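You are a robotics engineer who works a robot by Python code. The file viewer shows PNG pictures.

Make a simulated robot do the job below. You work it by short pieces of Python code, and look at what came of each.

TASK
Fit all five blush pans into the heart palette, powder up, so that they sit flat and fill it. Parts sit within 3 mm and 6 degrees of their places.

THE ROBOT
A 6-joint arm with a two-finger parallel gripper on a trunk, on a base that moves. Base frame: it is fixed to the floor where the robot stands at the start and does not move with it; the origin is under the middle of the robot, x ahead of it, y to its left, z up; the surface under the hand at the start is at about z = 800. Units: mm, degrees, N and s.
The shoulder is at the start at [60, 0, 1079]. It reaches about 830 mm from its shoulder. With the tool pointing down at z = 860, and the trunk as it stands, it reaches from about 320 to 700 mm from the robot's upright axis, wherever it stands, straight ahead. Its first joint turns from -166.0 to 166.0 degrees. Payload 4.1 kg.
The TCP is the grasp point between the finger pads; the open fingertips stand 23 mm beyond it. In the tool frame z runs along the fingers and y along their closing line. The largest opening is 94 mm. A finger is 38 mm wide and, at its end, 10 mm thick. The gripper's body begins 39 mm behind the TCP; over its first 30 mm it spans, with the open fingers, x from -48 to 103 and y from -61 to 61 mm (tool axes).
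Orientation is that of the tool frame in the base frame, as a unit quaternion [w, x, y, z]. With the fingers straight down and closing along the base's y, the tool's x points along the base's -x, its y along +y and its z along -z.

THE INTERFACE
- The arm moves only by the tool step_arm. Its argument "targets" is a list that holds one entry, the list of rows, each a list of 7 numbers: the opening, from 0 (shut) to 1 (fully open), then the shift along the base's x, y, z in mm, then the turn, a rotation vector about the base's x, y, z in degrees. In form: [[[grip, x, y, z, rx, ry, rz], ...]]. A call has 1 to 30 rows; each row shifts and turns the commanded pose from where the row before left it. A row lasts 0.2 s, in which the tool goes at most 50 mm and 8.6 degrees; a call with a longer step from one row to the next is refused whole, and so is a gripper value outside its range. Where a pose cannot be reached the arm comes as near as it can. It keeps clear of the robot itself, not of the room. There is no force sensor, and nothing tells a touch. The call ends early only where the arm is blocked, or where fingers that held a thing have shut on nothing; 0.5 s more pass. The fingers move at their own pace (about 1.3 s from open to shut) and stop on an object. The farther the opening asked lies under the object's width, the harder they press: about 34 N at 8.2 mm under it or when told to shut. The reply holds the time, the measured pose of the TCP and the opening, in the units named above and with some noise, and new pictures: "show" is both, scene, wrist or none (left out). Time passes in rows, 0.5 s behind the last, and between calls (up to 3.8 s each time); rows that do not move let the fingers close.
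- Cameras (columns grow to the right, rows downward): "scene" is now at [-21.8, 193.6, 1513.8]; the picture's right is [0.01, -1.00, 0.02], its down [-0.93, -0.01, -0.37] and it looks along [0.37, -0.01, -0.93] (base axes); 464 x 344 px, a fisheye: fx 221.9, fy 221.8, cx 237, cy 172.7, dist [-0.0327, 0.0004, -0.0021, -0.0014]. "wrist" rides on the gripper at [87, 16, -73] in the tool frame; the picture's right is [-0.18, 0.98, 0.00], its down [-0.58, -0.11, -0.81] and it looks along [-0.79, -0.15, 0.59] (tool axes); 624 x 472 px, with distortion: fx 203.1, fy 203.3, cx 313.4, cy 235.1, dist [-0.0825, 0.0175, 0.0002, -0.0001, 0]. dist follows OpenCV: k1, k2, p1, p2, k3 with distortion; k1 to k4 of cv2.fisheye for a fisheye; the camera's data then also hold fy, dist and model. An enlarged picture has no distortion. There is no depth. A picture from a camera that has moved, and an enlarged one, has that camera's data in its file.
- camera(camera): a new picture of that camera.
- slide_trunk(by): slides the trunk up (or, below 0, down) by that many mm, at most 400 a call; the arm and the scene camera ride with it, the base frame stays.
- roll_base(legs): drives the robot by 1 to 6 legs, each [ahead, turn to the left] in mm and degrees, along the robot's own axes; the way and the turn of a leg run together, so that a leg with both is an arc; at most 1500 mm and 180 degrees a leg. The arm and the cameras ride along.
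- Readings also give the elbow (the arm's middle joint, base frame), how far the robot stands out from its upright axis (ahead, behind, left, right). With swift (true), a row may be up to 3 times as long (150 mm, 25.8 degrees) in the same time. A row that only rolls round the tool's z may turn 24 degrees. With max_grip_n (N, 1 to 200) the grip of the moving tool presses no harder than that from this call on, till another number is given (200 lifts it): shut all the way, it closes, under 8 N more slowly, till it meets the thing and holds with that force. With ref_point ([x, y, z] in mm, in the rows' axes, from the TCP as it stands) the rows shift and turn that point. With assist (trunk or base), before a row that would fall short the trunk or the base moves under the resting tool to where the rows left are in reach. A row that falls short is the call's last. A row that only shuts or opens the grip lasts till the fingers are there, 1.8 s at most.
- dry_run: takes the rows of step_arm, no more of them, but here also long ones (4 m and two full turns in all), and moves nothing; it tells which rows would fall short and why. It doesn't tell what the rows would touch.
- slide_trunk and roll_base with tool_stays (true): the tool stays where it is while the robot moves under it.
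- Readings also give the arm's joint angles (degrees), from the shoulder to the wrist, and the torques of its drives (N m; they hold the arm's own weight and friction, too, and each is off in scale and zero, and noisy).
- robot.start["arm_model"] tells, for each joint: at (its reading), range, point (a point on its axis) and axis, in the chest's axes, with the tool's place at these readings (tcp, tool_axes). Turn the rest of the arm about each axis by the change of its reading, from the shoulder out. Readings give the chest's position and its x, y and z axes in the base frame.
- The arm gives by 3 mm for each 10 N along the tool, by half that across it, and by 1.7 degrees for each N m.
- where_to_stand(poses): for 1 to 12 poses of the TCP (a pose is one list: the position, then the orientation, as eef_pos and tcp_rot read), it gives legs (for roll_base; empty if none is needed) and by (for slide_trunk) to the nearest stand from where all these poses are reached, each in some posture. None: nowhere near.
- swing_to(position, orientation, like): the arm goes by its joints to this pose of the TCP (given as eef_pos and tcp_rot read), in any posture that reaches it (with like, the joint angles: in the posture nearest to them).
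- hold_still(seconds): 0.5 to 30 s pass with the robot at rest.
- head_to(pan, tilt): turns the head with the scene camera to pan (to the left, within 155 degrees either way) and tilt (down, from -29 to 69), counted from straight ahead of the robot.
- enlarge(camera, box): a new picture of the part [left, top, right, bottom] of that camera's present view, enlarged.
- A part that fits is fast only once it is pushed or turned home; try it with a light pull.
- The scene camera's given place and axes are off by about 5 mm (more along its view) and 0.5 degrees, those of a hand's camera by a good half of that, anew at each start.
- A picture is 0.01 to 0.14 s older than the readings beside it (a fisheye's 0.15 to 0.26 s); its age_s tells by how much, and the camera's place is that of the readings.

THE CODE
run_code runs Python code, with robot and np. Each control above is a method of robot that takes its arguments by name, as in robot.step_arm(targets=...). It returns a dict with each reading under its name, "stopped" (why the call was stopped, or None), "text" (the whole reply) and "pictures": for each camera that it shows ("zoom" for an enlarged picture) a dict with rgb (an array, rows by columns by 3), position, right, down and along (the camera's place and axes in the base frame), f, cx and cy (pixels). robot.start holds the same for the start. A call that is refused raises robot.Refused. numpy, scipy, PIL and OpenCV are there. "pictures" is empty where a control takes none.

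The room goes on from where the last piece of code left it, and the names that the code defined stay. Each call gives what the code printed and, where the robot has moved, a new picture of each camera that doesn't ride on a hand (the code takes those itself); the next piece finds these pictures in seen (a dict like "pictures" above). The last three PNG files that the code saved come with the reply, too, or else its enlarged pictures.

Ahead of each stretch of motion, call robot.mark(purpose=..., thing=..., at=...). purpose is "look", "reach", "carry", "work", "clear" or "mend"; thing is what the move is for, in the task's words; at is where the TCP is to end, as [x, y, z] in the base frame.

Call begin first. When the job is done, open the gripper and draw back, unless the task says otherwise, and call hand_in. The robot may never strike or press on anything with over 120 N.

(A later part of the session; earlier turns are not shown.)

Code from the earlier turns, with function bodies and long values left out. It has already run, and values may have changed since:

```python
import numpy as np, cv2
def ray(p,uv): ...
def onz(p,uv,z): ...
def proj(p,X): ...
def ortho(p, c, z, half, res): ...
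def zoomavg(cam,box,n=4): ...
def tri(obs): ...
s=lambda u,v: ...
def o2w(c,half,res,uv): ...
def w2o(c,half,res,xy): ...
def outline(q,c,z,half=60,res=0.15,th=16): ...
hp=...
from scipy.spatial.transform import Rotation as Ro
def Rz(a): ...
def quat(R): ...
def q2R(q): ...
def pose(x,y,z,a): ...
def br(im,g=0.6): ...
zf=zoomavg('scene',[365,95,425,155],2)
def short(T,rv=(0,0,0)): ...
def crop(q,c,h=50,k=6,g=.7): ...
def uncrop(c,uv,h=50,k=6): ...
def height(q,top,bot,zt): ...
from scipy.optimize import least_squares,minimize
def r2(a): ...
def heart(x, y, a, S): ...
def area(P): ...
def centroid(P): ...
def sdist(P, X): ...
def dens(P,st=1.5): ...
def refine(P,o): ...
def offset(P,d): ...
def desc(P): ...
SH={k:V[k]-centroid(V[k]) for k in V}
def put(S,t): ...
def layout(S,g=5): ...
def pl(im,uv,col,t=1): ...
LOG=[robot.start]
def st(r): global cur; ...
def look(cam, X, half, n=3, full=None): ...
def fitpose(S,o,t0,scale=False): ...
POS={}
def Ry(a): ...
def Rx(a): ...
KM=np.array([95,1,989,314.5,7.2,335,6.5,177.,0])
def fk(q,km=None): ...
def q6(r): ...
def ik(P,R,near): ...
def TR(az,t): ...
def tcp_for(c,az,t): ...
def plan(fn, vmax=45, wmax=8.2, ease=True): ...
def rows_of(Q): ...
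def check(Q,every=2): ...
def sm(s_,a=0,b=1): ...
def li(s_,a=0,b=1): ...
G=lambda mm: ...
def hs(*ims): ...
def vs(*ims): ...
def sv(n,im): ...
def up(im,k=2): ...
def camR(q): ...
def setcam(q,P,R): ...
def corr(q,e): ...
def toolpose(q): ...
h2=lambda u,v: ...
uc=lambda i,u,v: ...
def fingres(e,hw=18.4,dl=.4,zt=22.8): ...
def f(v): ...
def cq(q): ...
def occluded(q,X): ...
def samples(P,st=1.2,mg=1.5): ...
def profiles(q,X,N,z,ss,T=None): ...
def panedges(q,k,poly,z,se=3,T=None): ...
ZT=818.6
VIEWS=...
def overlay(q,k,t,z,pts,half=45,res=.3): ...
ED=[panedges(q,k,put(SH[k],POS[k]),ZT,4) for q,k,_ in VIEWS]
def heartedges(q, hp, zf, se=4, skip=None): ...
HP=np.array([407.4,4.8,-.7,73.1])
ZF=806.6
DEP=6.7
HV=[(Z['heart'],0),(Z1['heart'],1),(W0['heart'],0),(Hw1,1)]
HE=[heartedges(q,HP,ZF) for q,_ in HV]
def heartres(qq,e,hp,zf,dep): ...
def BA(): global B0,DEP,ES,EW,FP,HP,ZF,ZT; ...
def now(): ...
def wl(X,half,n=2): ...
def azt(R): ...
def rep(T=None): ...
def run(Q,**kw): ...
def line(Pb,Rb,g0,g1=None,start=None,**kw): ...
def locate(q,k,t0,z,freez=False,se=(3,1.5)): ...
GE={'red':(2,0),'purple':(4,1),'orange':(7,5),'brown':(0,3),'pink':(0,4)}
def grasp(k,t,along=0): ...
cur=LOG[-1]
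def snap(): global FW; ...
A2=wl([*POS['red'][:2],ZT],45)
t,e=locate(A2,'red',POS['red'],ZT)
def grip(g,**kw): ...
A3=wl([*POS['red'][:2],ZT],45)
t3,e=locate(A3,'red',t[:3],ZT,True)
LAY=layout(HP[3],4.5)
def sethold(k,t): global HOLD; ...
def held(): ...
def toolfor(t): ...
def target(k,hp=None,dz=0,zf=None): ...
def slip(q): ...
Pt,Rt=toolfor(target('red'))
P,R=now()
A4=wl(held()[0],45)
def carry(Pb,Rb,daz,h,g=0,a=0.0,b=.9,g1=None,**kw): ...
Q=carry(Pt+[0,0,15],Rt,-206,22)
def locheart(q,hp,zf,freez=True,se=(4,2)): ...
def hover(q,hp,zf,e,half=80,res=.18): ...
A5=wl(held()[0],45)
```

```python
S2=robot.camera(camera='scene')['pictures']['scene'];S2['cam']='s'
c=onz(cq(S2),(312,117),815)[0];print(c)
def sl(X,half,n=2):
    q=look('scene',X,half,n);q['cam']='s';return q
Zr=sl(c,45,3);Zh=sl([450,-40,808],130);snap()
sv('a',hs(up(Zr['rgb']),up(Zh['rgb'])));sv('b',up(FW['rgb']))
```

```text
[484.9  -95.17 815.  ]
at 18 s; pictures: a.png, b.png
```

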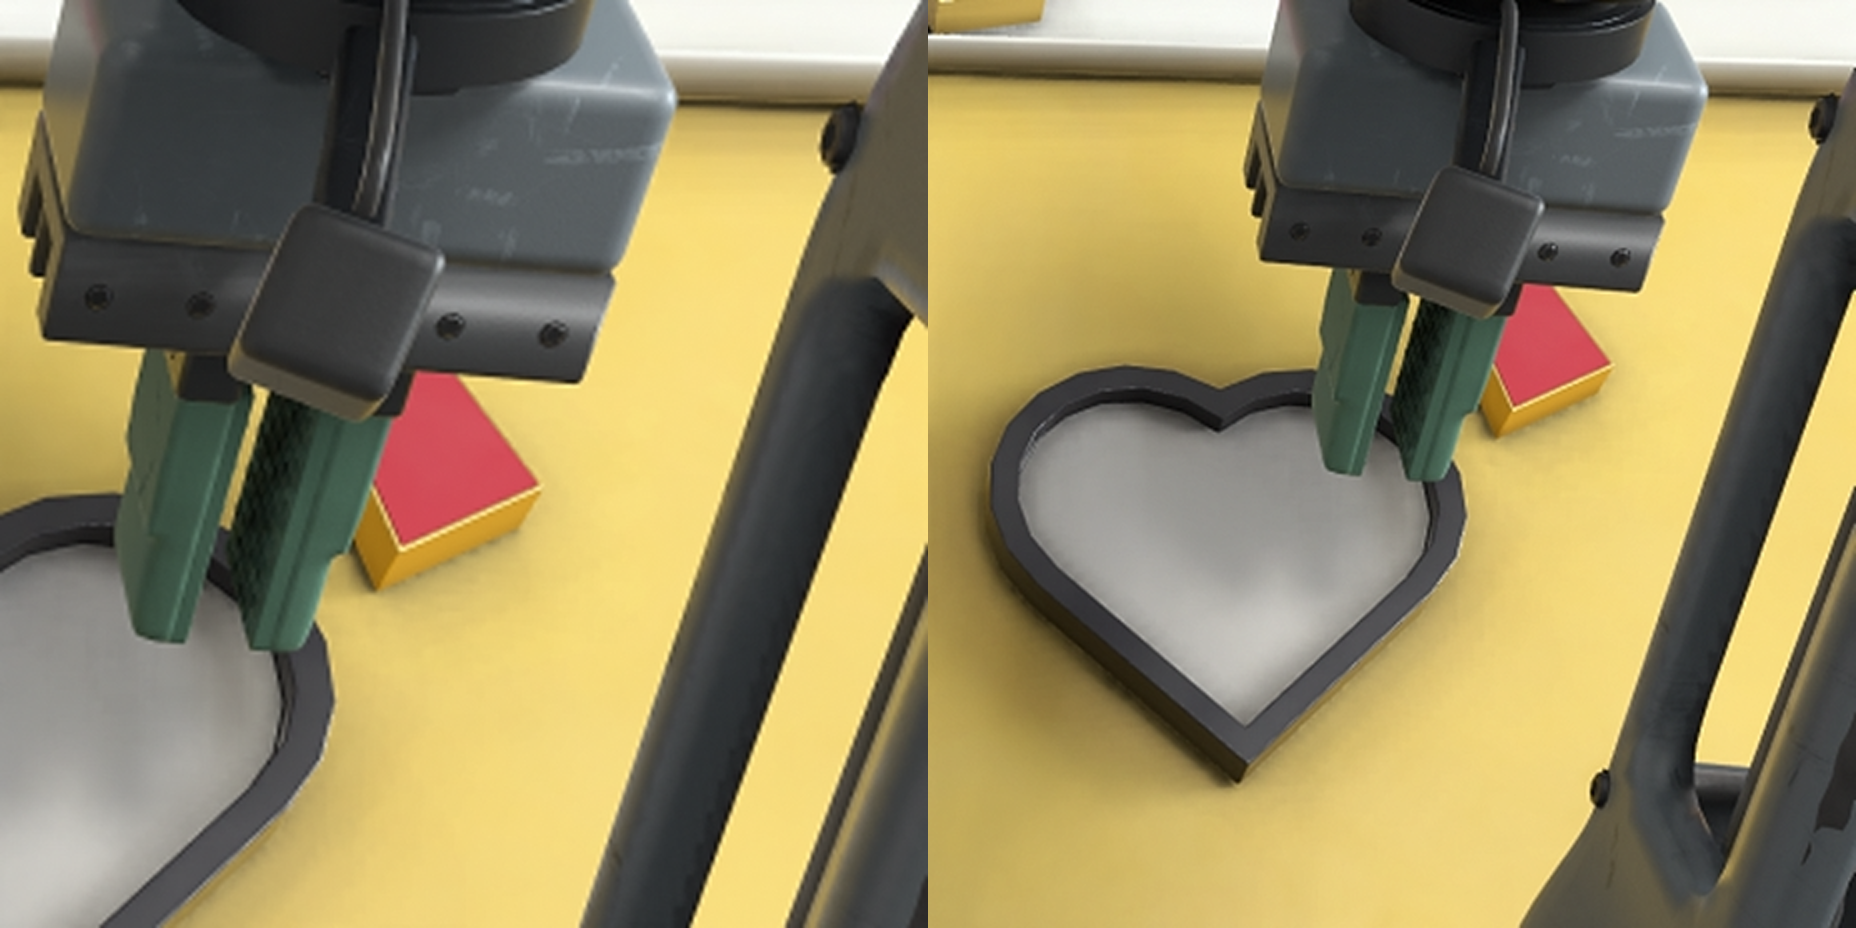

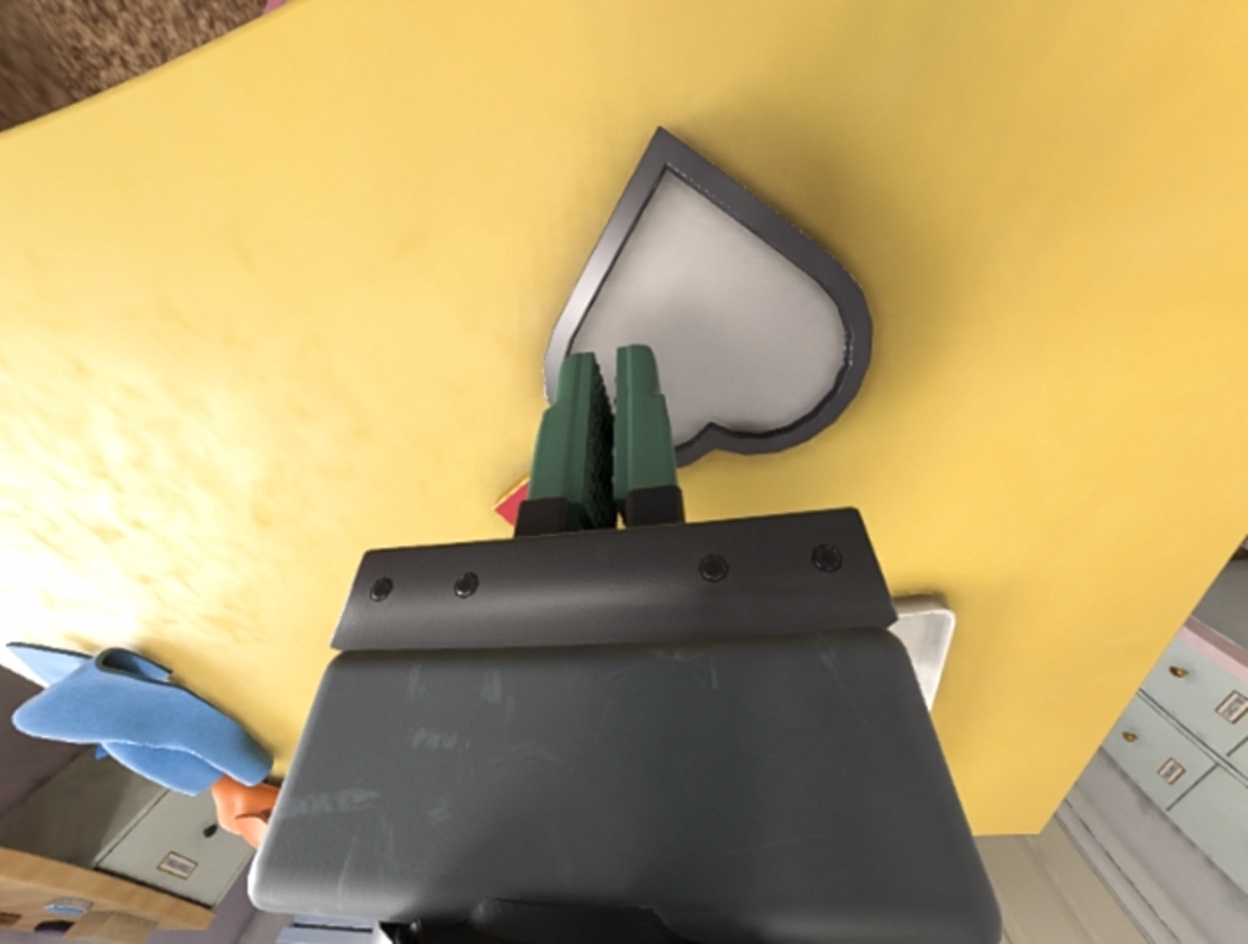

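```python
def locheart(q,hp,zf,freez=True,se=(4,2)):
    v=np.r_[hp[:3],zf]
    for s_ in se:
        e=heartedges(q,np.r_[v[:3],hp[3]],v[3],s_)
        f=lambda v:np.r_[heartres(cq(q),e,np.r_[v[:3],hp[3]],v[3],DEP),(v[3]-zf)*(.01 if freez else 30)]
        r=least_squares(f,v,loss='soft_l1',f_scale=.15);v=r.x
    print('heart at',v,'n',len(e),'rms %.2f'%r.fun.std());return np.r_[v[:3],hp[3]],v[3],e
cur['opening']=10.;snap()
B1=wl([*HP[:2],ZF],85);hp,zf,e=locheart(B1,HP,ZF);locheart(B1,HP,ZF,False);locheart(Zh,HP,ZF,False)
a=onz(cq(Zr),[h2(402,545),h2(538,486)],815.3)[:,:2];ang=np.degrees(np.arctan2(*(a[1]-a[0])[::-1]))-71.1
t0=np.r_[a[1]-r2(ang)@SH['red'][0],ang];tr,er=locate(Zr,'red',t0,815.3)
im=hover(B1,hp,zf,e)
def fing(c,az,op,th=10.5):
    return [np.array([[-19,s_*op/2],[19,s_*op/2],[19,s_*(op/2+th)],[-19,s_*(op/2+th)]])@r2(az).T+c for s_ in(-1,1)]
GE['red']=(1,0)
c,az,wd=grasp('red',tr,8);print(c,az,wd)
print('finger to palette',[sdist(offset(heart(*HP),9),dens(F))[0].min() for F in fing(c,az,52)])
im2=ortho(cq(Zh),(460,-50),815,80,.18);pl(im2,w2o((460,-50),80,.18,put(SH['red'],tr)),(0,255,0))
for F in fing(c,az,52): pl(im2,w2o((460,-50),80,.18,F),(0,0,255))
sv('a',hs(im,im2))
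```

```text
heart at [407.86   5.16  -0.53 804.94] n 111 rms 0.15
heart at [408.     4.94  -0.63 806.72] n 103 rms 0.36
heart at [407.67   4.57  -0.4  806.72] n 138 rms 0.29
red at [ 487.97  -92.22 -133.46  815.3 ] n 71 rms 0.30
[491.58 -97.81] 121.91853318915463 38.66255370452272
finger to palette [np.float64(38.95566234194488), np.float64(33.56655184421599)]
at 18 s; pictures: a.png
```

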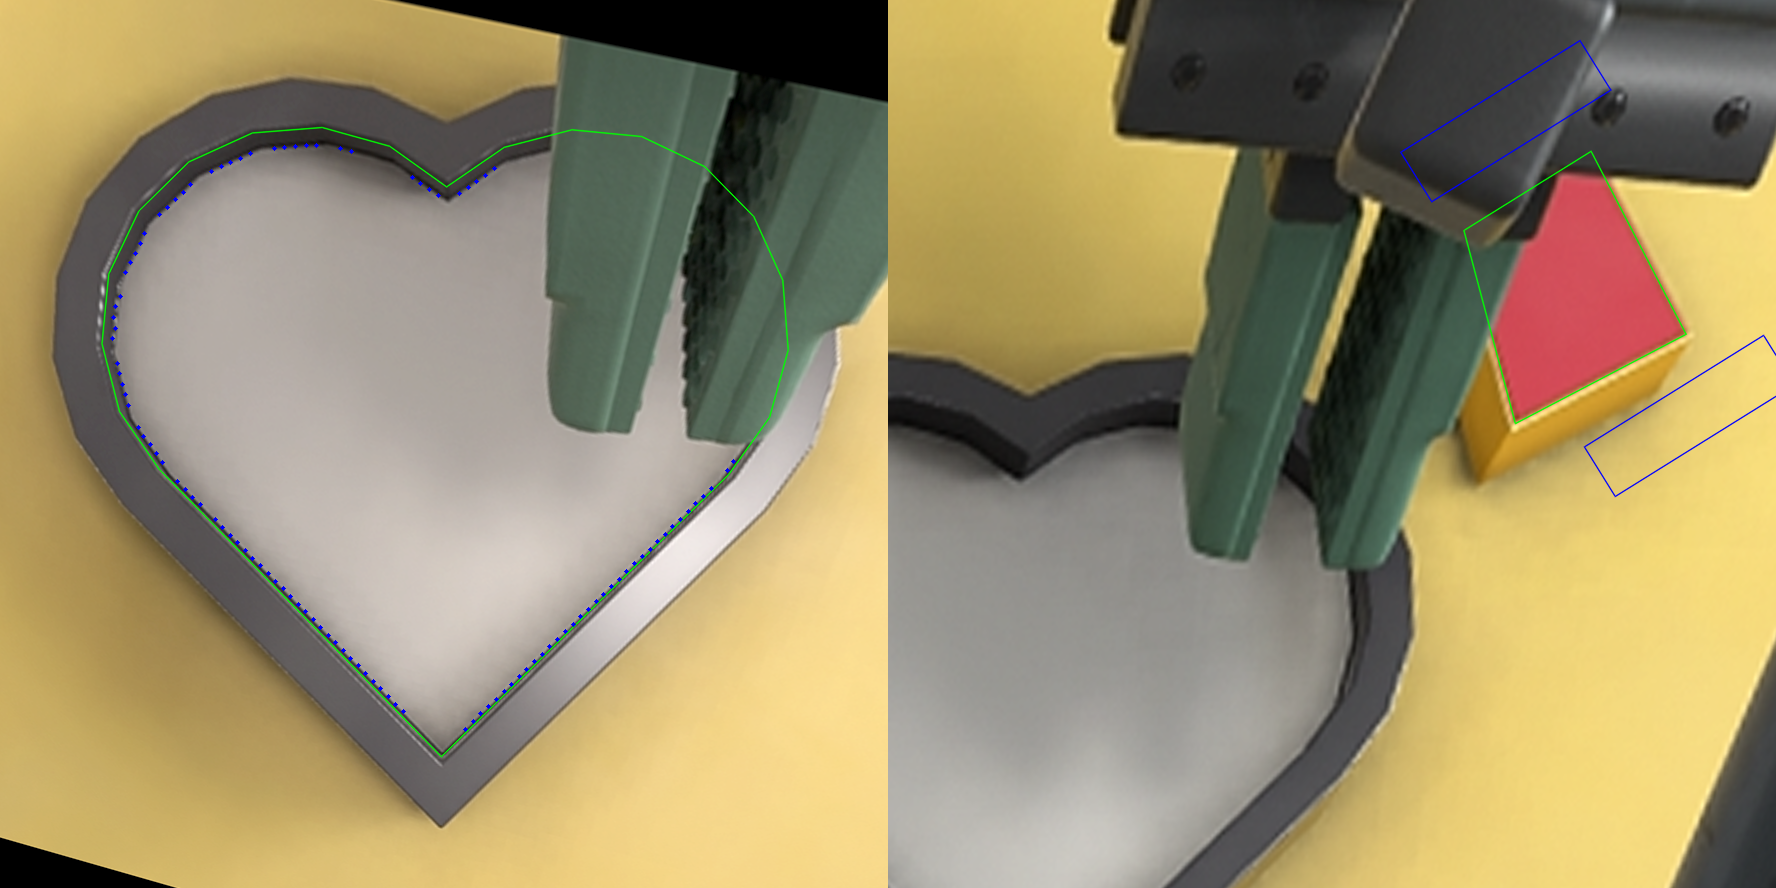

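```python
Hh=heart(*hp)
qs=[wl([*Hh[i],809],14,2) for i in (0,10,17)]
sv('a',hs(*[br(q['rgb'],.6) for q in qs]))
print(cq(qs[0])['position'])
```

```text
[381.7   -1.4  984.67]
at 18 s; pictures: a.png
```

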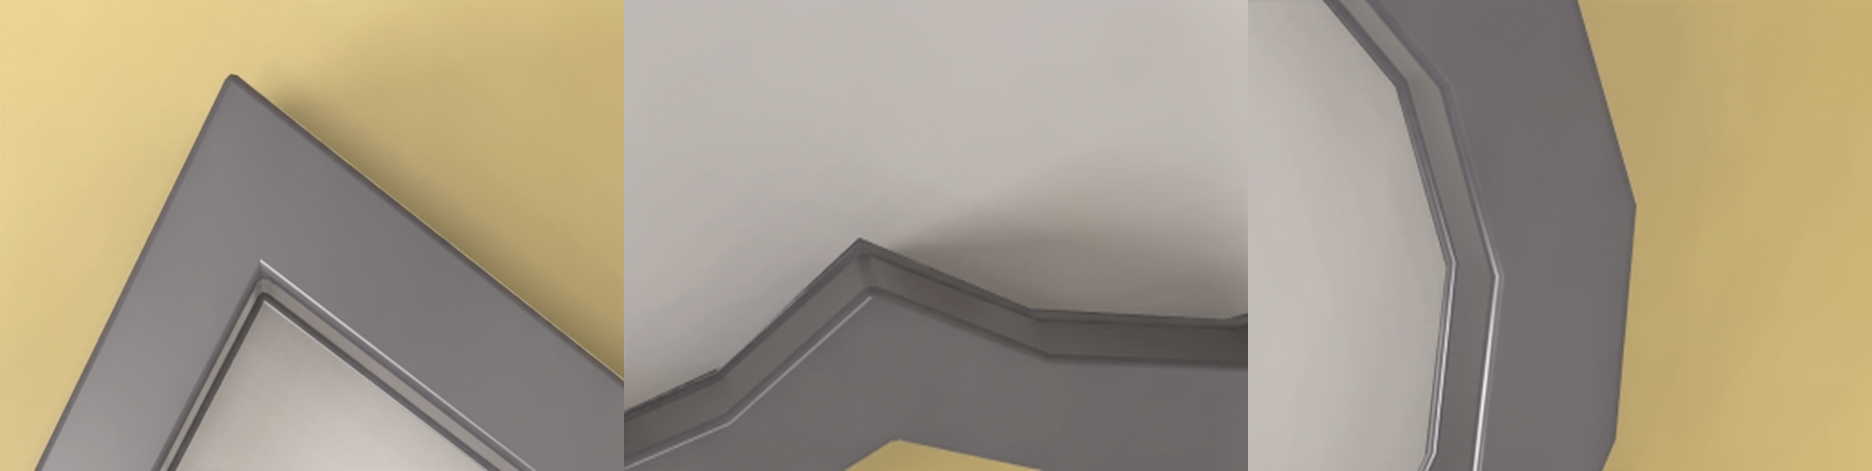

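```python
print('wall',height(cq(qs[2]),(246,275),(211,266),812.8),height(cq(qs[1]),(248,286),(239,251),812.8))
print('liner gap',np.linalg.norm(np.diff(onz(cq(qs[2]),[(198,264),(209,266)],ZF),axis=0)))
LIN=.5
def heartres(qq,e,hp,zf,dep):
    Hh=heart(*hp);return np.maximum(sdist(Hh,onz(qq,e,zf)[:,:2])[0]+LIN,sdist(Hh,onz(qq,e,zf+dep)[:,:2])[0])
HV+=[(B1,3)];HE+=[e]
VIEWS.append((A2,'red',4));ED.append(panedges(A2,'red',put(SH['red'],POS['red']),ZT,2))
BA()
LAY=layout(HP[3],4.5)
tr,er=locate(Zr,'red',tr[:3],815.3)
c,az,wd=grasp('red',tr,9)
Pb,Rb=tcp_for([*c,827],az-2,0)
robot.mark(purpose='mend',thing='red blush pan',at=[*map(float,c),831.])
Pa,Ra=now();rv=Ro.from_matrix(Rb@Ra.T).as_rotvec()
Q=plan(lambda s_:(Pa+(Pb-Pa)*[s_,s_,s_**3],Ro.from_rotvec(rv*s_).as_matrix()@Ra,G(54)));check(Q,4)
```

```text
wall (np.float64(5.1), np.float64(6.1)) (np.float64(5.7), np.float64(0.2))
liner gap 0.7376477295268534
s 0 orange rms 0.13 bias -0.11 | s 0 purple rms 0.11 bias -0.02 | s 0 red rms 0.06 bias 0.06 | s 0 brown rms 0.08 bias -0.15 | s 0 pink rms 0.13 bias -0.03 | s 1 orange rms 0.13 bias -0.10 | s 1 purple rms 0.07 bias -0.07 | s 1 red rms 0.11 bias 0.05 | s 1 brown rms 0.07 bias -0.12 | s 1 pink rms 0.12 bias -0.02 | w 0 red rms 0.09 bias 0.16 | w 0 purple rms 0.08 bias 0.05 | w 0 pink rms 0.09 bias 0.04 | w 2 red rms 0.03 bias -0.01 | w 2 purple rms 0.05 bias 0.03 | w 2 orange rms 0.12 bias 0.12 | w 4 red rms 0.02 bias -0.03 | s 0 heart rms 0.26 bias 0.02 | s 1 heart rms 0.36 bias 0.02 | w 0 heart rms 0.20 bias 0.02 | w 1 heart rms 0.23 bias 0.05 | w 3 heart rms 0.14 bias -0.07 | 
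EW [ 2.22 -0.52 -2.95  0.01  0.41 -0.01] ES [ 0.51  0.41 -0.32 -0.13  0.23 -0.25] B0 [-0.02  0.62  0.06] ZT 818.0572577266531 HP [407.78   4.69  -0.4   72.63] 807.238523132393 5.586556349008037 FP [18.53  0.73 22.88]
{('s', 0): array([ 0.11, -0.08, -0.07,  0.02,  0.03,  0.02]), ('s', 1): array([-0.14,  0.08,  0.1 , -0.03, -0.03, -0.02]), ('w', 0): array([ 0.18,  0.02, -0.12,  0.  ,  0.04,  0.  ]), ('w', 1): array([-0.11,  0.09,  0.21, -0.02, -0.11, -0.  ]), ('w', 2): array([ 0.23, -0.95,  0.02,  0.05,  0.01,  0.04]), ('w', 3): array([-0.21,  0.3 ,  0.05, -0.02, -0.02, -0.  ]), ('w', 4): array([ 0.21,  0.04, -0.04, -0.  ,  0.  ,  0.  ])}
orange [827.02  17.04   0.  ] 10.7@114.3 11.8@133.8 11.8@153.8 11.8@173.1 12.5@-166.4 35.2@-126.3 22.5@-70.9 66.5@24.6
purple [ 821.36 -210.5     0.  ] 22.3@167.1 49.0@-149.8 9.7@-38.1 11.9@-18.2 32.7@-8.0 36.3@69.4
red [ 723.28 -247.99    0.  ] 37.1@161.0 26.9@-104.6 35.9@-31.6 34.6@71.1
brown [687.88 -81.87   0.  ] 66.3@105.4 26.8@-160.2 30.6@-74.8 11.9@-64.2 11.8@-44.8 11.8@-24.7 10.6@-7.3
pink [639.59  73.81   0.  ] 49.1@-160.8 34.3@-79.7 11.4@-8.1 12.1@12.0 12.0@31.9 11.7@51.9 12.1@71.3 11.3@90.7 11.4@110.2
red [-25.   -1.4 153.9] wall 2.3 {'brown': 2.3, 'orange': 3.0, 'pink': 27.0, 'purple': 2.4}
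brown [  9.5 -37.2  29.6] wall 1.9 {'red': 2.3, 'orange': 2.3, 'pink': 27.1, 'purple': 3.4}
orange [ 34.1 -18.2 -69.6] wall 1.8 {'red': 3.0, 'brown': 2.3, 'pink': 2.5, 'purple': 2.1}
pink [38.  29.6 63.5] wall 2.0 {'red': 27.0, 'brown': 27.1, 'orange': 2.5, 'purple': 2.3}
purple [   2.1   27.5 -127.4] wall 2.0 {'red': 2.3, 'brown': 3.4, 'orange': 2.1, 'pink': 2.3}
red at [ 487.85  -92.22 -133.55  815.3 ] n 71 rms 0.29
0 [434. -30. 880.] [  5.  23. 115.   0.  66.   3.] 414
4 [464. -66. 875.] [ 11.  22. 115.   2.  55.  24.] 413
8 [491. -97. 850.] [ 14.  24. 116.   0.  40.  46.] 410
every row is in reach
at 18 s; pictures: scene
```

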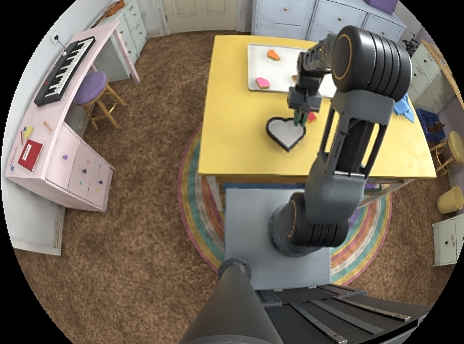

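```python
run(Q,max_grip_n=200)
A6=wl([*tr[:2],815],45);t,e=locate(A6,'red',tr[:3],815.3,True);t2,e=locate(A6,'red',tr[:3],815.3);print(grasp('red',t,9))
sv('a',hs(A6['rgb'],overlay(A6,'red',t,t[3],e,35,.15)))
```

```text
stopped None | t 20.3 pos [491.1, -98.0, 848.3] rot [0.0, 0.499, 0.867, 0.002] open 54.3 
  q [14.6, 25.2, 0.0, 115.2, 0.6, 39.7, 44.8] tau [0.37, -12.94, -0.14, -5.36, -0.01, 0.13, 0.0] 
  elbow [261.4, -42.0, 1256.1] chest [35.1, 3.9, 994.1] base [35.1, 0.5, 0.0] trunk [-419.0, 171.0]
TCP [489.91 -98.35 850.09] az,t,roll [120.1    0.17   0.2 ] corner [ 499.47 -114.69  827.04] tip [489.94 -98.26 827.09]
err [-1.02 -1.39  0.09] [ 0.24 -0.09  0.28]
red at [ 487.54  -92.88 -133.59  814.91] n 104 rms 0.04
red at [ 487.44  -92.59 -133.59  815.3 ] n 104 rms 0.04
(array([490.62, -97.63]), np.float64(121.7765255587725), np.float64(38.60020182353726))
at 20 s; pictures: scene, a.png
```

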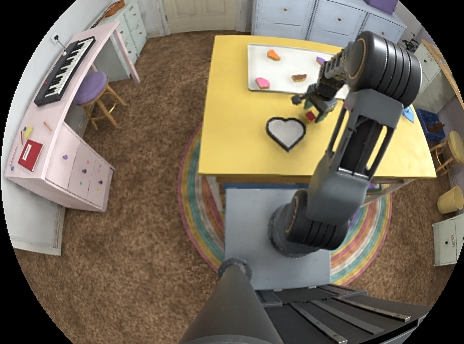

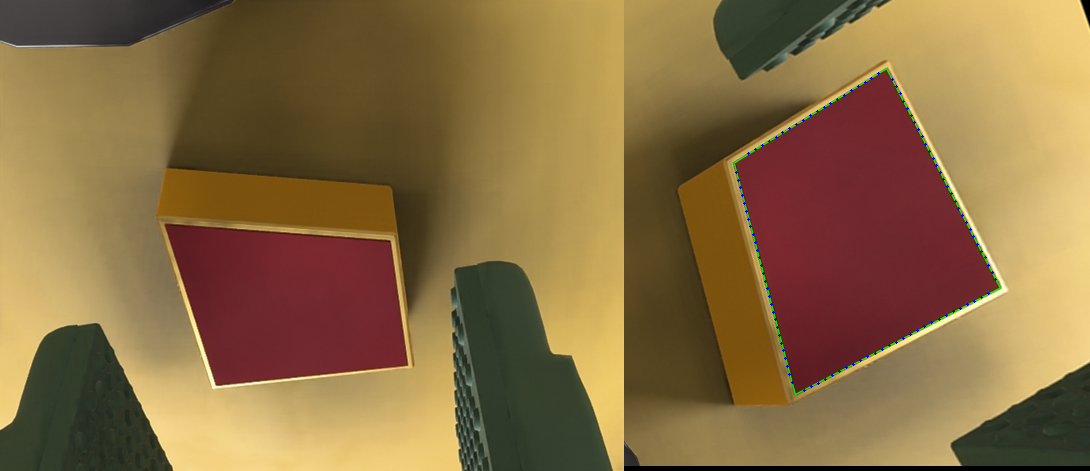

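```python
c,az,wd=grasp('red',t,8);Pb,Rb=tcp_for([*c,807.7],az-1,0)
Q=line(Pb,Rb,G(54),G(48),vmax=9);run(Q+[(Pb,Rb,0)],max_grip_n=26)
A7=wl([*t[:2],815],45);t3,e=locate(A7,'red',t[:3],815.1,True)
sv('a',hs(A7['rgb'],overlay(A7,'red',t3,t3[3],e,35,.15),sl([*t[:2],812],35)['rgb']))
```

```text
stopped None | t 22.6 pos [491.7, -99.2, 830.2] rot [0.0, 0.495, 0.869, 0.0] open 38.2 
  q [14.4, 28.0, 0.0, 115.1, 0.1, 37.0, 44.8] tau [0.21, -13.01, -0.14, -5.11, 0.08, 0.05, 0.02] 
  elbow [267.4, -46.0, 1247.6] chest [35.1, 3.9, 994.1] base [35.1, 0.5, 0.0] trunk [-419.0, 171.0]
TCP [492.22 -97.99 829.64] az,t,roll [120.67  -0.09  -0.05] corner [ 501.92 -114.37  806.67] tip [492.22 -98.03 806.64]
err [ 1.08  0.5  -1.06] [-0.1  0.  -0.1]
red at [ 488.84  -92.82 -134.43  814.62] n 92 rms 0.07
at 23 s; pictures: scene, a.png
```

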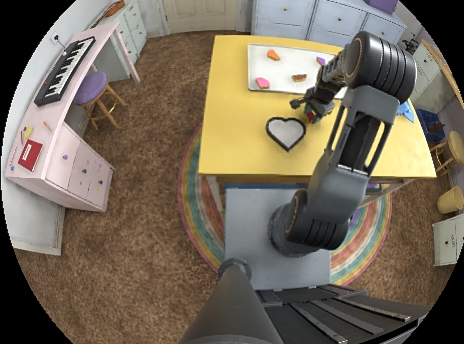

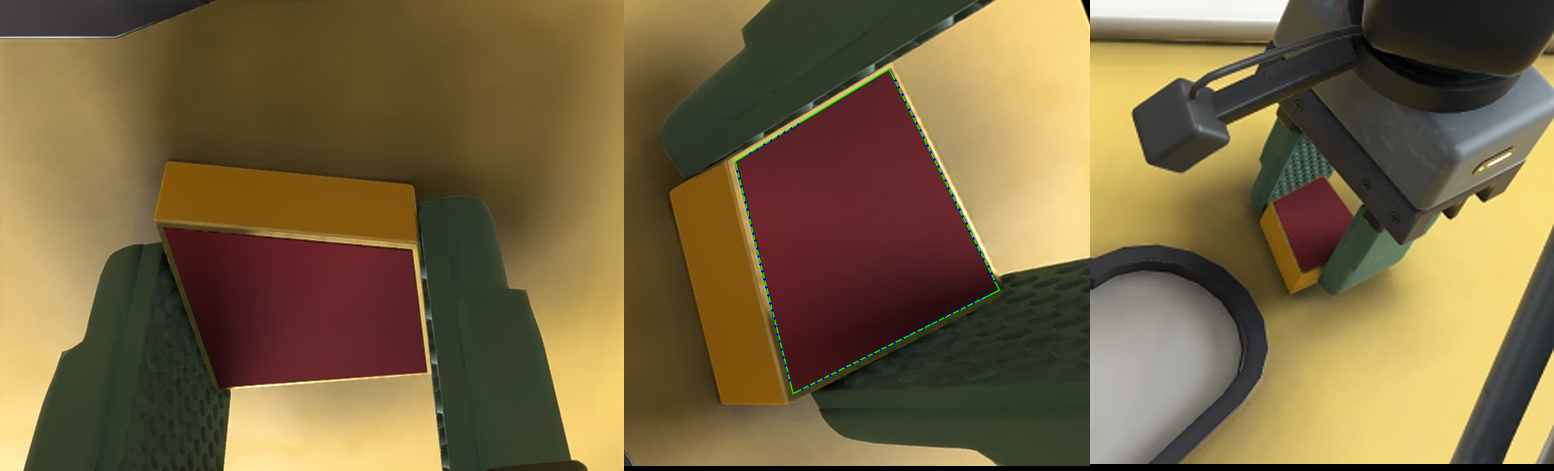

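```python
def slip(q):
    k=HOLD[0];X,M=held();e=panedges(q,k,SH[k],0,2.5,(X,M));qq=cq(q);qq=setcam(qq,M.T@(qq['position']-X),M.T@camR(qq))
    if len(e)<5: print('PAN NOT FOUND');return
    d=sdist(SH[k],onz(qq,e,0)[:,:2])[0];print('slip check: n',len(e),'rms %.2f max %.2f'%(np.sqrt((d**2).mean()),np.abs(d).max()))
from scipy.interpolate import PchipInterpolator as PC
def hop(Pb,Rb,daz,zmid,g0=0,g1=None,ga=.25,gb=.8,bow=(0,0),**kw):
    # straight up, across with a turn about the vertical, straight down
    Pa,Ra=now();rv=Ro.from_matrix((Rz(daz)@Ra).T@Rb).as_rotvec();g1=g0 if g1 is None else g1
    def fn(s_):
        u=sm(s_,.08,.97);P=Pa+(Pb-Pa)*u;P[:2]+=np.array(bow)*4*u*(1-u)
        P[2]=zmid+(Pa[2]-zmid)*(1-li(s_,0,.22))**2+(Pb[2]-zmid)*li(s_,.78,1)**2
        return P,Rz(daz*u)@Ra@Ro.from_rotvec(rv*u).as_matrix(),g0+(g1-g0)*li(s_,ga,gb)
    return plan(fn,**kw)
sethold('red',t3);Pt,Rt=toolfor(target('red',dz=10));print(Pt,azt(Rt))
robot.mark(purpose='carry',thing='red blush pan',at=(Pt-[0,0,10]).tolist())
P,R=now();Q=[(P+[0,0,10],R,0)]+hop(Pt,Rt,-73,Pt[2]+12,vmax=30,wmax=7);check(Q,3);run(Q)
B2=wl([*HP[:2],ZF],85);slip(wl(held()[0],40));hp,zf,e=locheart(B2,HP,ZF);locheart(B2,HP,ZF,False)
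sv('a',hs(br(up(B2['rgb'],1.6),.8),hover(B2,hp,zf,e)))
```

```text
[378.88  -1.3  846.06] (np.float64(48.62578932633734), np.float64(-0.08528255909914333), np.float64(-0.050702016945638854))
0 [492. -98. 840.] [ 14.  26. 115.  -0.  39.  45.] 410
3 [474. -83. 858.] [ 12.  21. 120.  -0.  40.  59.] 391
6 [444. -57. 858.] [  9.  16. 127.  -0.  37.  81.] 356
9 [413. -31. 858.] [  6.  11. 134.  -0.  35. 104.] 323
12 [383.  -5. 856.] [  1.   7. 141.  -0.  32. 128.] 291
13 [379.  -1. 846.] [  0.   8. 142.  -0.  30. 131.] 286
every row is in reach
stopped None | t 25.9 pos [377.9, -1.1, 847.1] rot [0.0, 0.911, 0.413, 0.003] open 38.2 
  q [1.1, 8.6, 0.0, 141.4, 0.5, 29.9, 129.7] tau [0.82, -8.5, -0.22, -4.57, 0.19, 0.12, 0.04] 
  elbow [181.3, -1.1, 1291.3] chest [34.9, 4.0, 994.1] base [35.0, 0.5, 0.0] trunk [-419.0, 171.0]
TCP [377.75  -1.03 847.61] az,t,roll [48.77  0.25  0.05] corner [365.3  -15.26 824.53] tip [377.83  -0.97 824.61]
err [-1.14  0.26  1.55] [ 0.18 -0.3   0.14]
slip check: n 87 rms 0.14 max 0.30
heart at [406.23   4.42  -0.67 807.27] n 76 rms 0.27
heart at [406.22   4.37  -0.64 807.24] n 78 rms 0.27
at 26 s; pictures: scene, a.png
```

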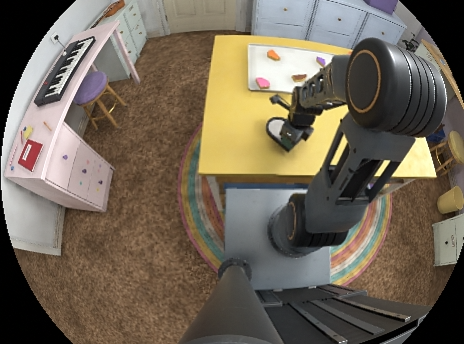

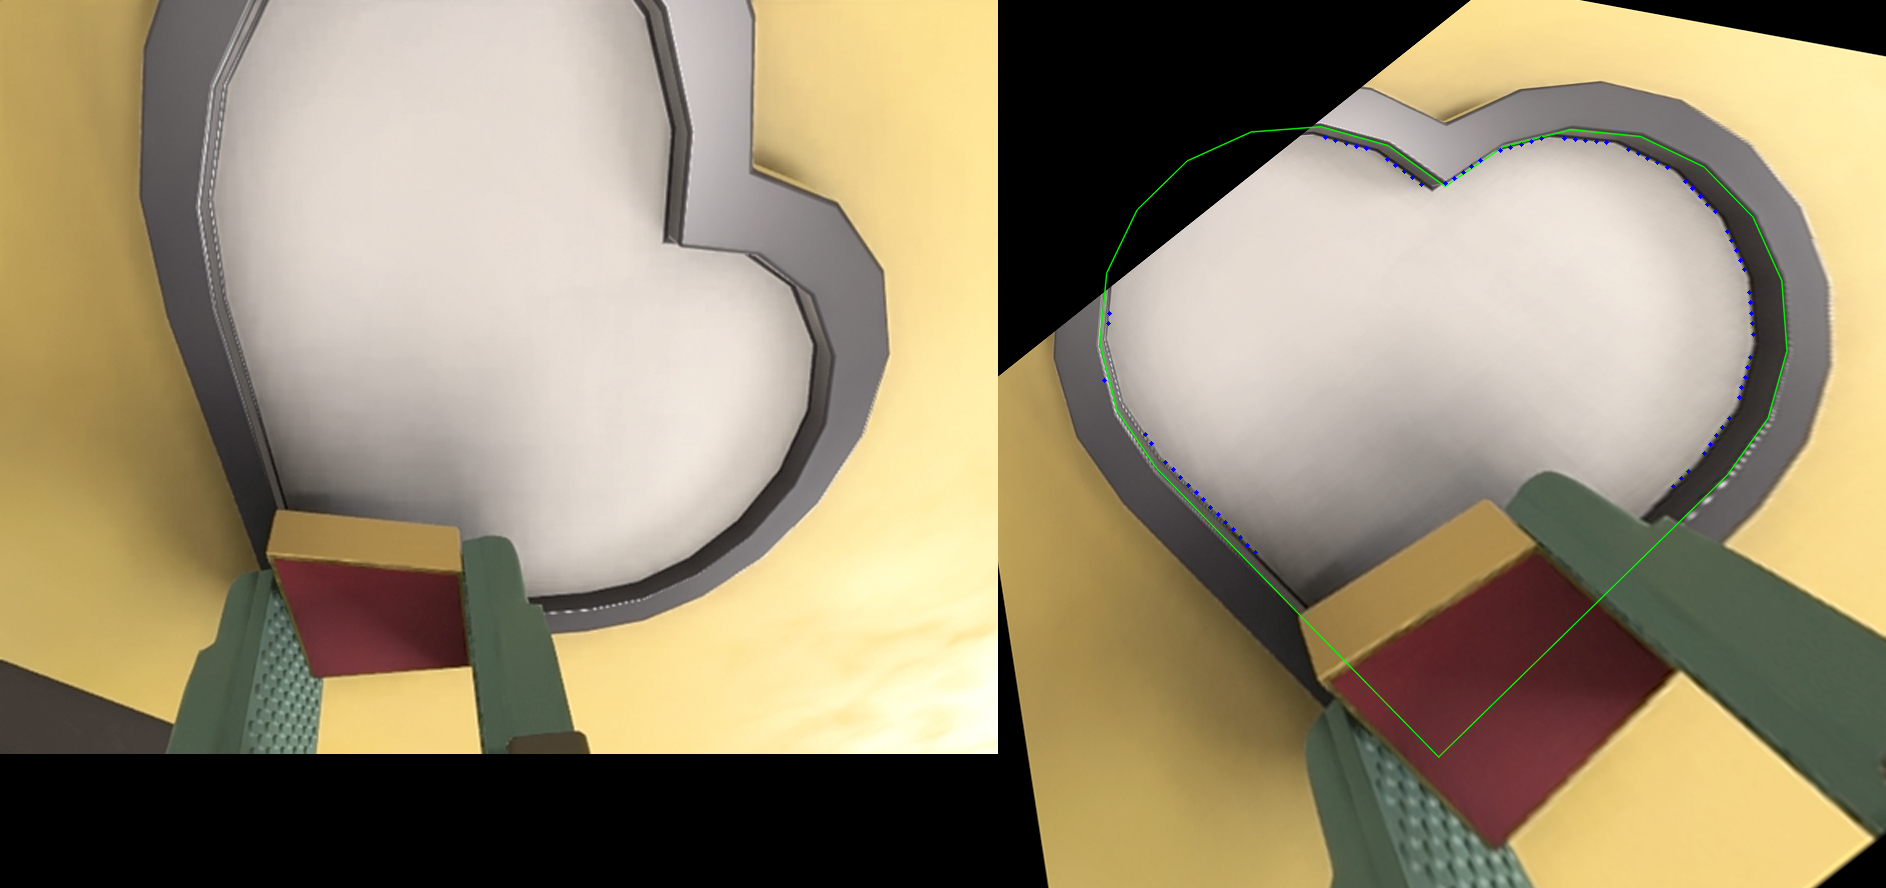

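```python
heart0=heart;HD=0.
def heart(x,y,a,S): return offset(heart0(x,y,a,S),HD)
e2=e
for HD in (0,.5,1,1.5,2,2.5):
    def f(v): return np.r_[heartres(cq(B1),HE[4],np.r_[v[:3],v[8]],v[3],v[9]),heartres(cq(B2),e2,np.r_[v[4:7],v[8]],v[7],v[9]),(v[3]-807.2)*.5,(v[7]-807.2)*.5,(v[9]-5.6)*2]
    r=least_squares(f,np.r_[HP[:3],ZF,hp[:3],zf,72,5.6],loss='soft_l1',f_scale=.15);print(HD,r.cost,r.x)
print(r.fun[len(HE[4]):])
def inhand(q):
    P,R=toolpose(q);X=P+R@HOLD[1];M=R@HOLD[2];qq=cq(q);return ortho(setcam(qq,M.T@(qq['position']-X),M.T@camR(qq)),(0,0),0,40,.12)
A8=wl(held()[0],45);a,b=inhand(A7),inhand(A8);sv('a',hs(a,b,np.clip(128+2*(a.astype(int)-b),0,255).astype(np.uint8)))
```

```text
0 1.09708065927819 [407.48   5.11  -0.49 807.07 406.34   4.54  -0.67 807.57  72.44   5.59]
0.5 1.1383382874268413 [407.64   5.13  -0.5  807.08 406.41   4.35  -0.46 807.57  71.7    5.59]
1 1.8020508379420075 [407.81   5.15  -0.5  807.09 406.48   4.13  -0.27 807.53  70.97   5.61]
1.5 2.7855602061671707 [408.01   5.16  -0.48 807.11 406.52   3.88  -0.06 807.46  70.25   5.62]
2 3.9260466321910594 [408.21   5.16  -0.46 807.13 406.58   3.64   0.15 807.39  69.54   5.62]
2.5 5.144801821354152 [408.41   5.16  -0.44 807.15 406.65   3.43   0.32 807.35  68.83   5.62]
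[-0.38 -0.4  -0.31 -0.33 -0.29 -0.31 -0.22 -0.14 -0.12 -0.13  0.   -0.06  0.02  0.03  0.06  0.1   0.08  0.12  0.13  0.12  0.15  0.19  0.22  0.14  0.17  0.16
  0.24  0.17  0.04  0.07  0.05  0.09  0.12 -0.16 -0.12 -0.09 -0.05 -0.12 -0.34 -0.35 -0.32 -0.33 -0.35 -0.47 -0.44 -0.36 -0.33 -0.33 -0.65 -0.62 -0.59 -0.55
 -0.57  0.17  0.15  0.19  0.17  0.21  1.17  1.2   3.07  0.15  0.13  0.02 -0.14 -0.05 -0.07 -0.13 -0.1  -0.01 -0.03  0.   -0.01  0.02  0.11  0.09 -0.02  0.07
  0.04]
at 26 s; pictures: a.png
```

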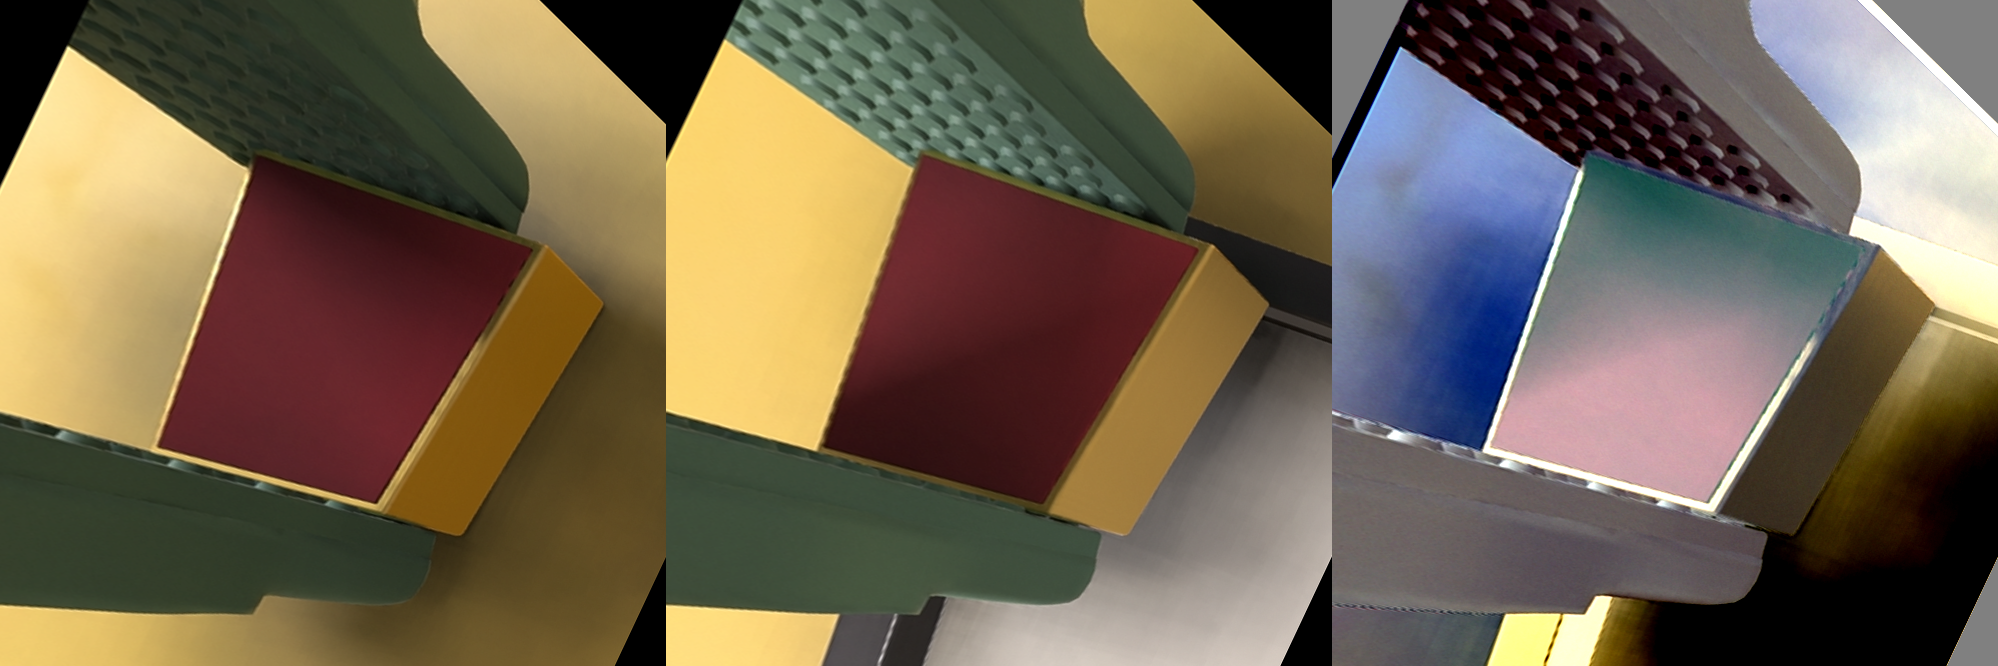

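```python
HD=0.;HP=np.r_[407.3,4.8,-.5,72.5];DEP=5.6
def where(hp,zf):
    X,M=held();k=HOLD[0];t=target(k,hp,0,zf);ya=np.degrees(np.arctan2(M[1,0],M[0,0]))
    P,R=now();low=min((P+R@[x,y,23])[2] for x in(-19,19) for y in(-25,25))
    print(k,'off place: dx,dy,dz',X-t[[0,1,3]],'dyaw %.2f'%((ya-t[2]+180)%360-180),'tilt',np.degrees(M[:2,2]),'finger over rim %.2f'%(low-zf-DEP))
hp,zf,e=locheart(B2,HP,ZF);where(hp,zf)
Pt,Rt=toolfor(target('red',hp,.7,zf)+[-.3,0,0,0]);P,R=now()
Q=[(np.r_[Pt[:2],P[2]-3],Rt,0)];Q+=line(Pt,Rt,0,start=Q[0][:2],vmax=3.5);run(Q)
B3=wl([*HP[:2],ZF],85);A9=wl(held()[0],40);slip(A9);hp,zf,e=locheart(B3,HP,ZF);where(hp,zf)
sv('a',hs(br(A9['rgb'],.8),up(sl([385,5,812],40)['rgb'])))
```

```text
heart at [406.31   4.53  -0.68 807.49] n 77 rms 0.27
red off place: dx,dy,dz [ 0.4   0.36 11.33] dyaw 0.42 tilt [-0.3  -0.18] finger over rim 11.41
stopped None | t 27.0 pos [377.0, -3.5, 838.0] rot [0.0, 0.913, 0.409, -0.001] open 38.5 
  q [1.2, 10.8, 0.0, 141.3, 0.4, 28.3, 130.2] tau [-1.12, -6.77, -0.05, -3.61, 0.3, -0.13, 0.07] 
  elbow [190.1, -3.0, 1291.0] chest [34.7, 3.8, 994.2] base [35.1, 0.5, 0.0] trunk [-419.0, 171.0]
TCP [378.24  -2.54 838.69] az,t,roll [48.3  -0.05 -0.07] corner [365.56 -16.72 815.7 ] tip [378.2   -2.53 815.69]
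err [ 1.15 -1.22  1.67] [ 0.05 -0.01 -0.05]
slip check: n 104 rms 0.14 max 0.30
heart at [407.12   3.96  -0.48 808.72] n 79 rms 0.09
red off place: dx,dy,dz [ 0.05 -0.55  1.15] dyaw -0.25 tilt [-0.01 -0.05] finger over rim 1.32
at 27 s; pictures: scene, a.png
```

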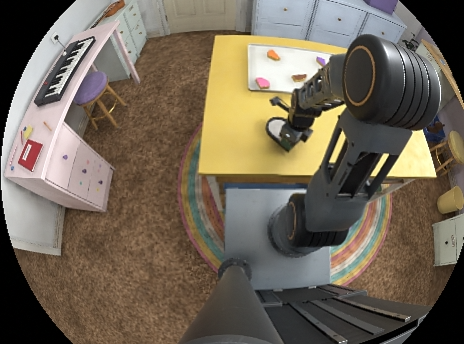

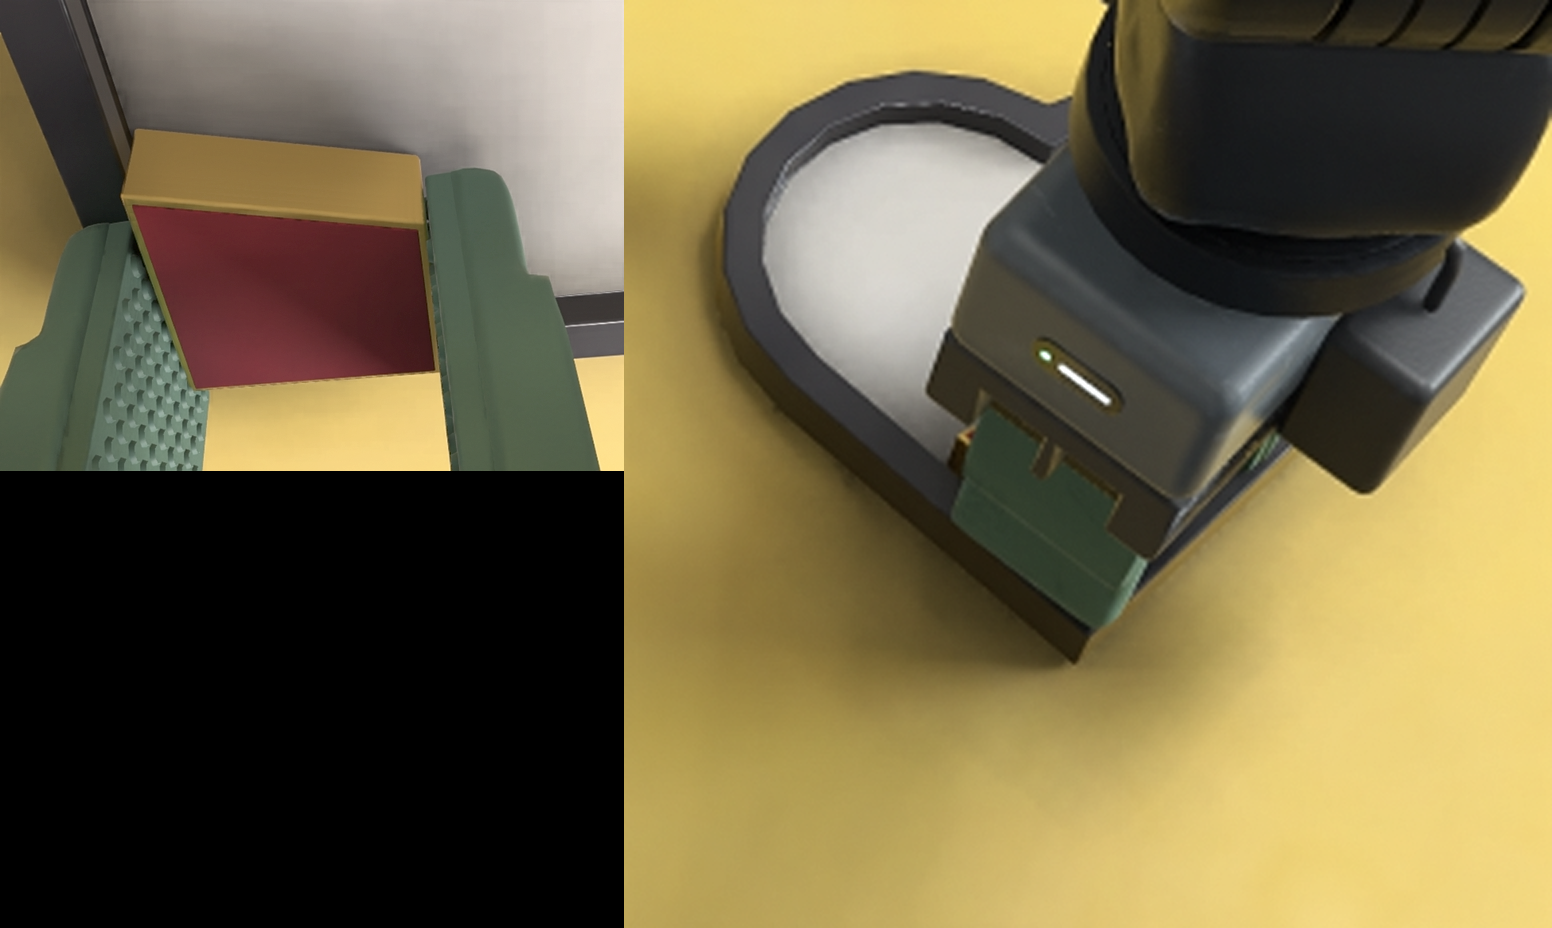

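```python
P,R=now();robot.mark(purpose='clear',thing='red blush pan',at=(P+[0,0,30]).tolist())
grip(G(46))
def status(q,ks,hp,zf,freez=False):
    out={}
    for k in ks:
        t0=target(k,hp,0,zf);t,e=locate(q,k,t0[:3],t0[3],freez);print('   ',k,'off',t-t0);out[k]=t
    return out
B3=wl([*HP[:2],ZF],85);A9=wl(held()[0],40);hp,zf,e=locheart(B3,HP,ZF);status(A9,['red'],hp,zf,True);status(A9,['red'],hp,zf)
sv('a',br(A9['rgb'],.8))
L=[r for r in LOG[2:]]
r=least_squares(lambda v:np.r_[np.concatenate([fk(q6(a),v)[0]-a['eef_pos'] for a in L]),(v-KM)*.1],KM);KM=r.x;print(KM,np.abs(r.fun).max())
c,az,wd=grasp('purple',POS['purple']);print(c,az,wd)
for t_ in(40,42,44,46): print(t_,ik(*tcp_for([*c,807],az,t_),q6(cur)))
c,az,wd=grasp('orange',POS['orange']);print(c,az,wd)
for t_ in(34,36,38,40,42): print(t_,ik(*tcp_for([*c,807],az,t_),q6(cur)))
```

```text
stopped None | t 27.8 pos [376.5, -1.8, 836.6] rot [-0.001, 0.912, 0.409, -0.001] open 46.5 
  q [1.2, 10.8, 0.0, 141.4, 0.3, 28.1, 130.2] tau [0.24, -7.88, 0.19, -3.76, 0.02, -0.01, 0.03] 
  elbow [191.9, -0.4, 1287.1] chest [34.8, 4.0, 994.1] base [35.0, 0.5, 0.0] trunk [-419.0, 171.0]
TCP [378.21  -2.65 837.24] az,t,roll [48.21 -0.08 -0.09] corner [365.5  -16.81 814.27] tip [378.16  -2.64 814.24]
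heart at [407.14   3.55  -0.63 807.75] n 75 rms 0.10
red at [382.37   2.14 153.25 822.97] n 104 rms 0.06
    red off [ 0.26 -0.33 -0.05  1.42]
red at [381.24   1.36 153.44 821.56] n 104 rms 0.05
    red off [-0.87 -1.11  0.14  0.  ]
[ 94.4    2.82 992.43 317.77   6.4  339.37   6.36 178.32  -0.95] 1.72251662350374
[ 824.73 -208.51] -7.994222466327401 38.92033645960321
40 (array([ 17.58,  75.41,  31.86,  11.14,  33.63, 163.31]), np.float64(648.044523740161))
42 (array([ 17.67,  73.14,  36.99,  13.43,  28.95, 160.98]), np.float64(642.5241224684755))
44 (array([ 17.75,  71.43,  41.09,  16.31,  24.79, 158.08]), np.float64(637.1872266513352))
46 (array([ 17.83,  70.06,  44.55,  20.07,  20.99, 154.29]), np.float64(632.0450672902408))
[824.65  19.84] 24.55302805121807 41.169355166405104
34 (array([  2.07,  72.26,  36.07,  21.7 ,  42.67, 141.13]), np.float64(643.6052461191169))
36 (array([  2.32,  70.35,  40.37,  24.95,  39.04, 137.85]), np.float64(638.1784989139271))
38 (array([  2.56,  68.82,  44.  ,  28.64,  35.84, 134.14]), np.float64(632.9005977038189))
40 (array([  2.81,  67.55,  47.16,  32.87,  32.98, 129.92]), np.float64(627.7818057918917))
42 (array([  3.05,  66.48,  49.97,  37.7 ,  30.46, 125.09]), np.float64(622.8323570753323))
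at 28 s; pictures: scene, a.png
```

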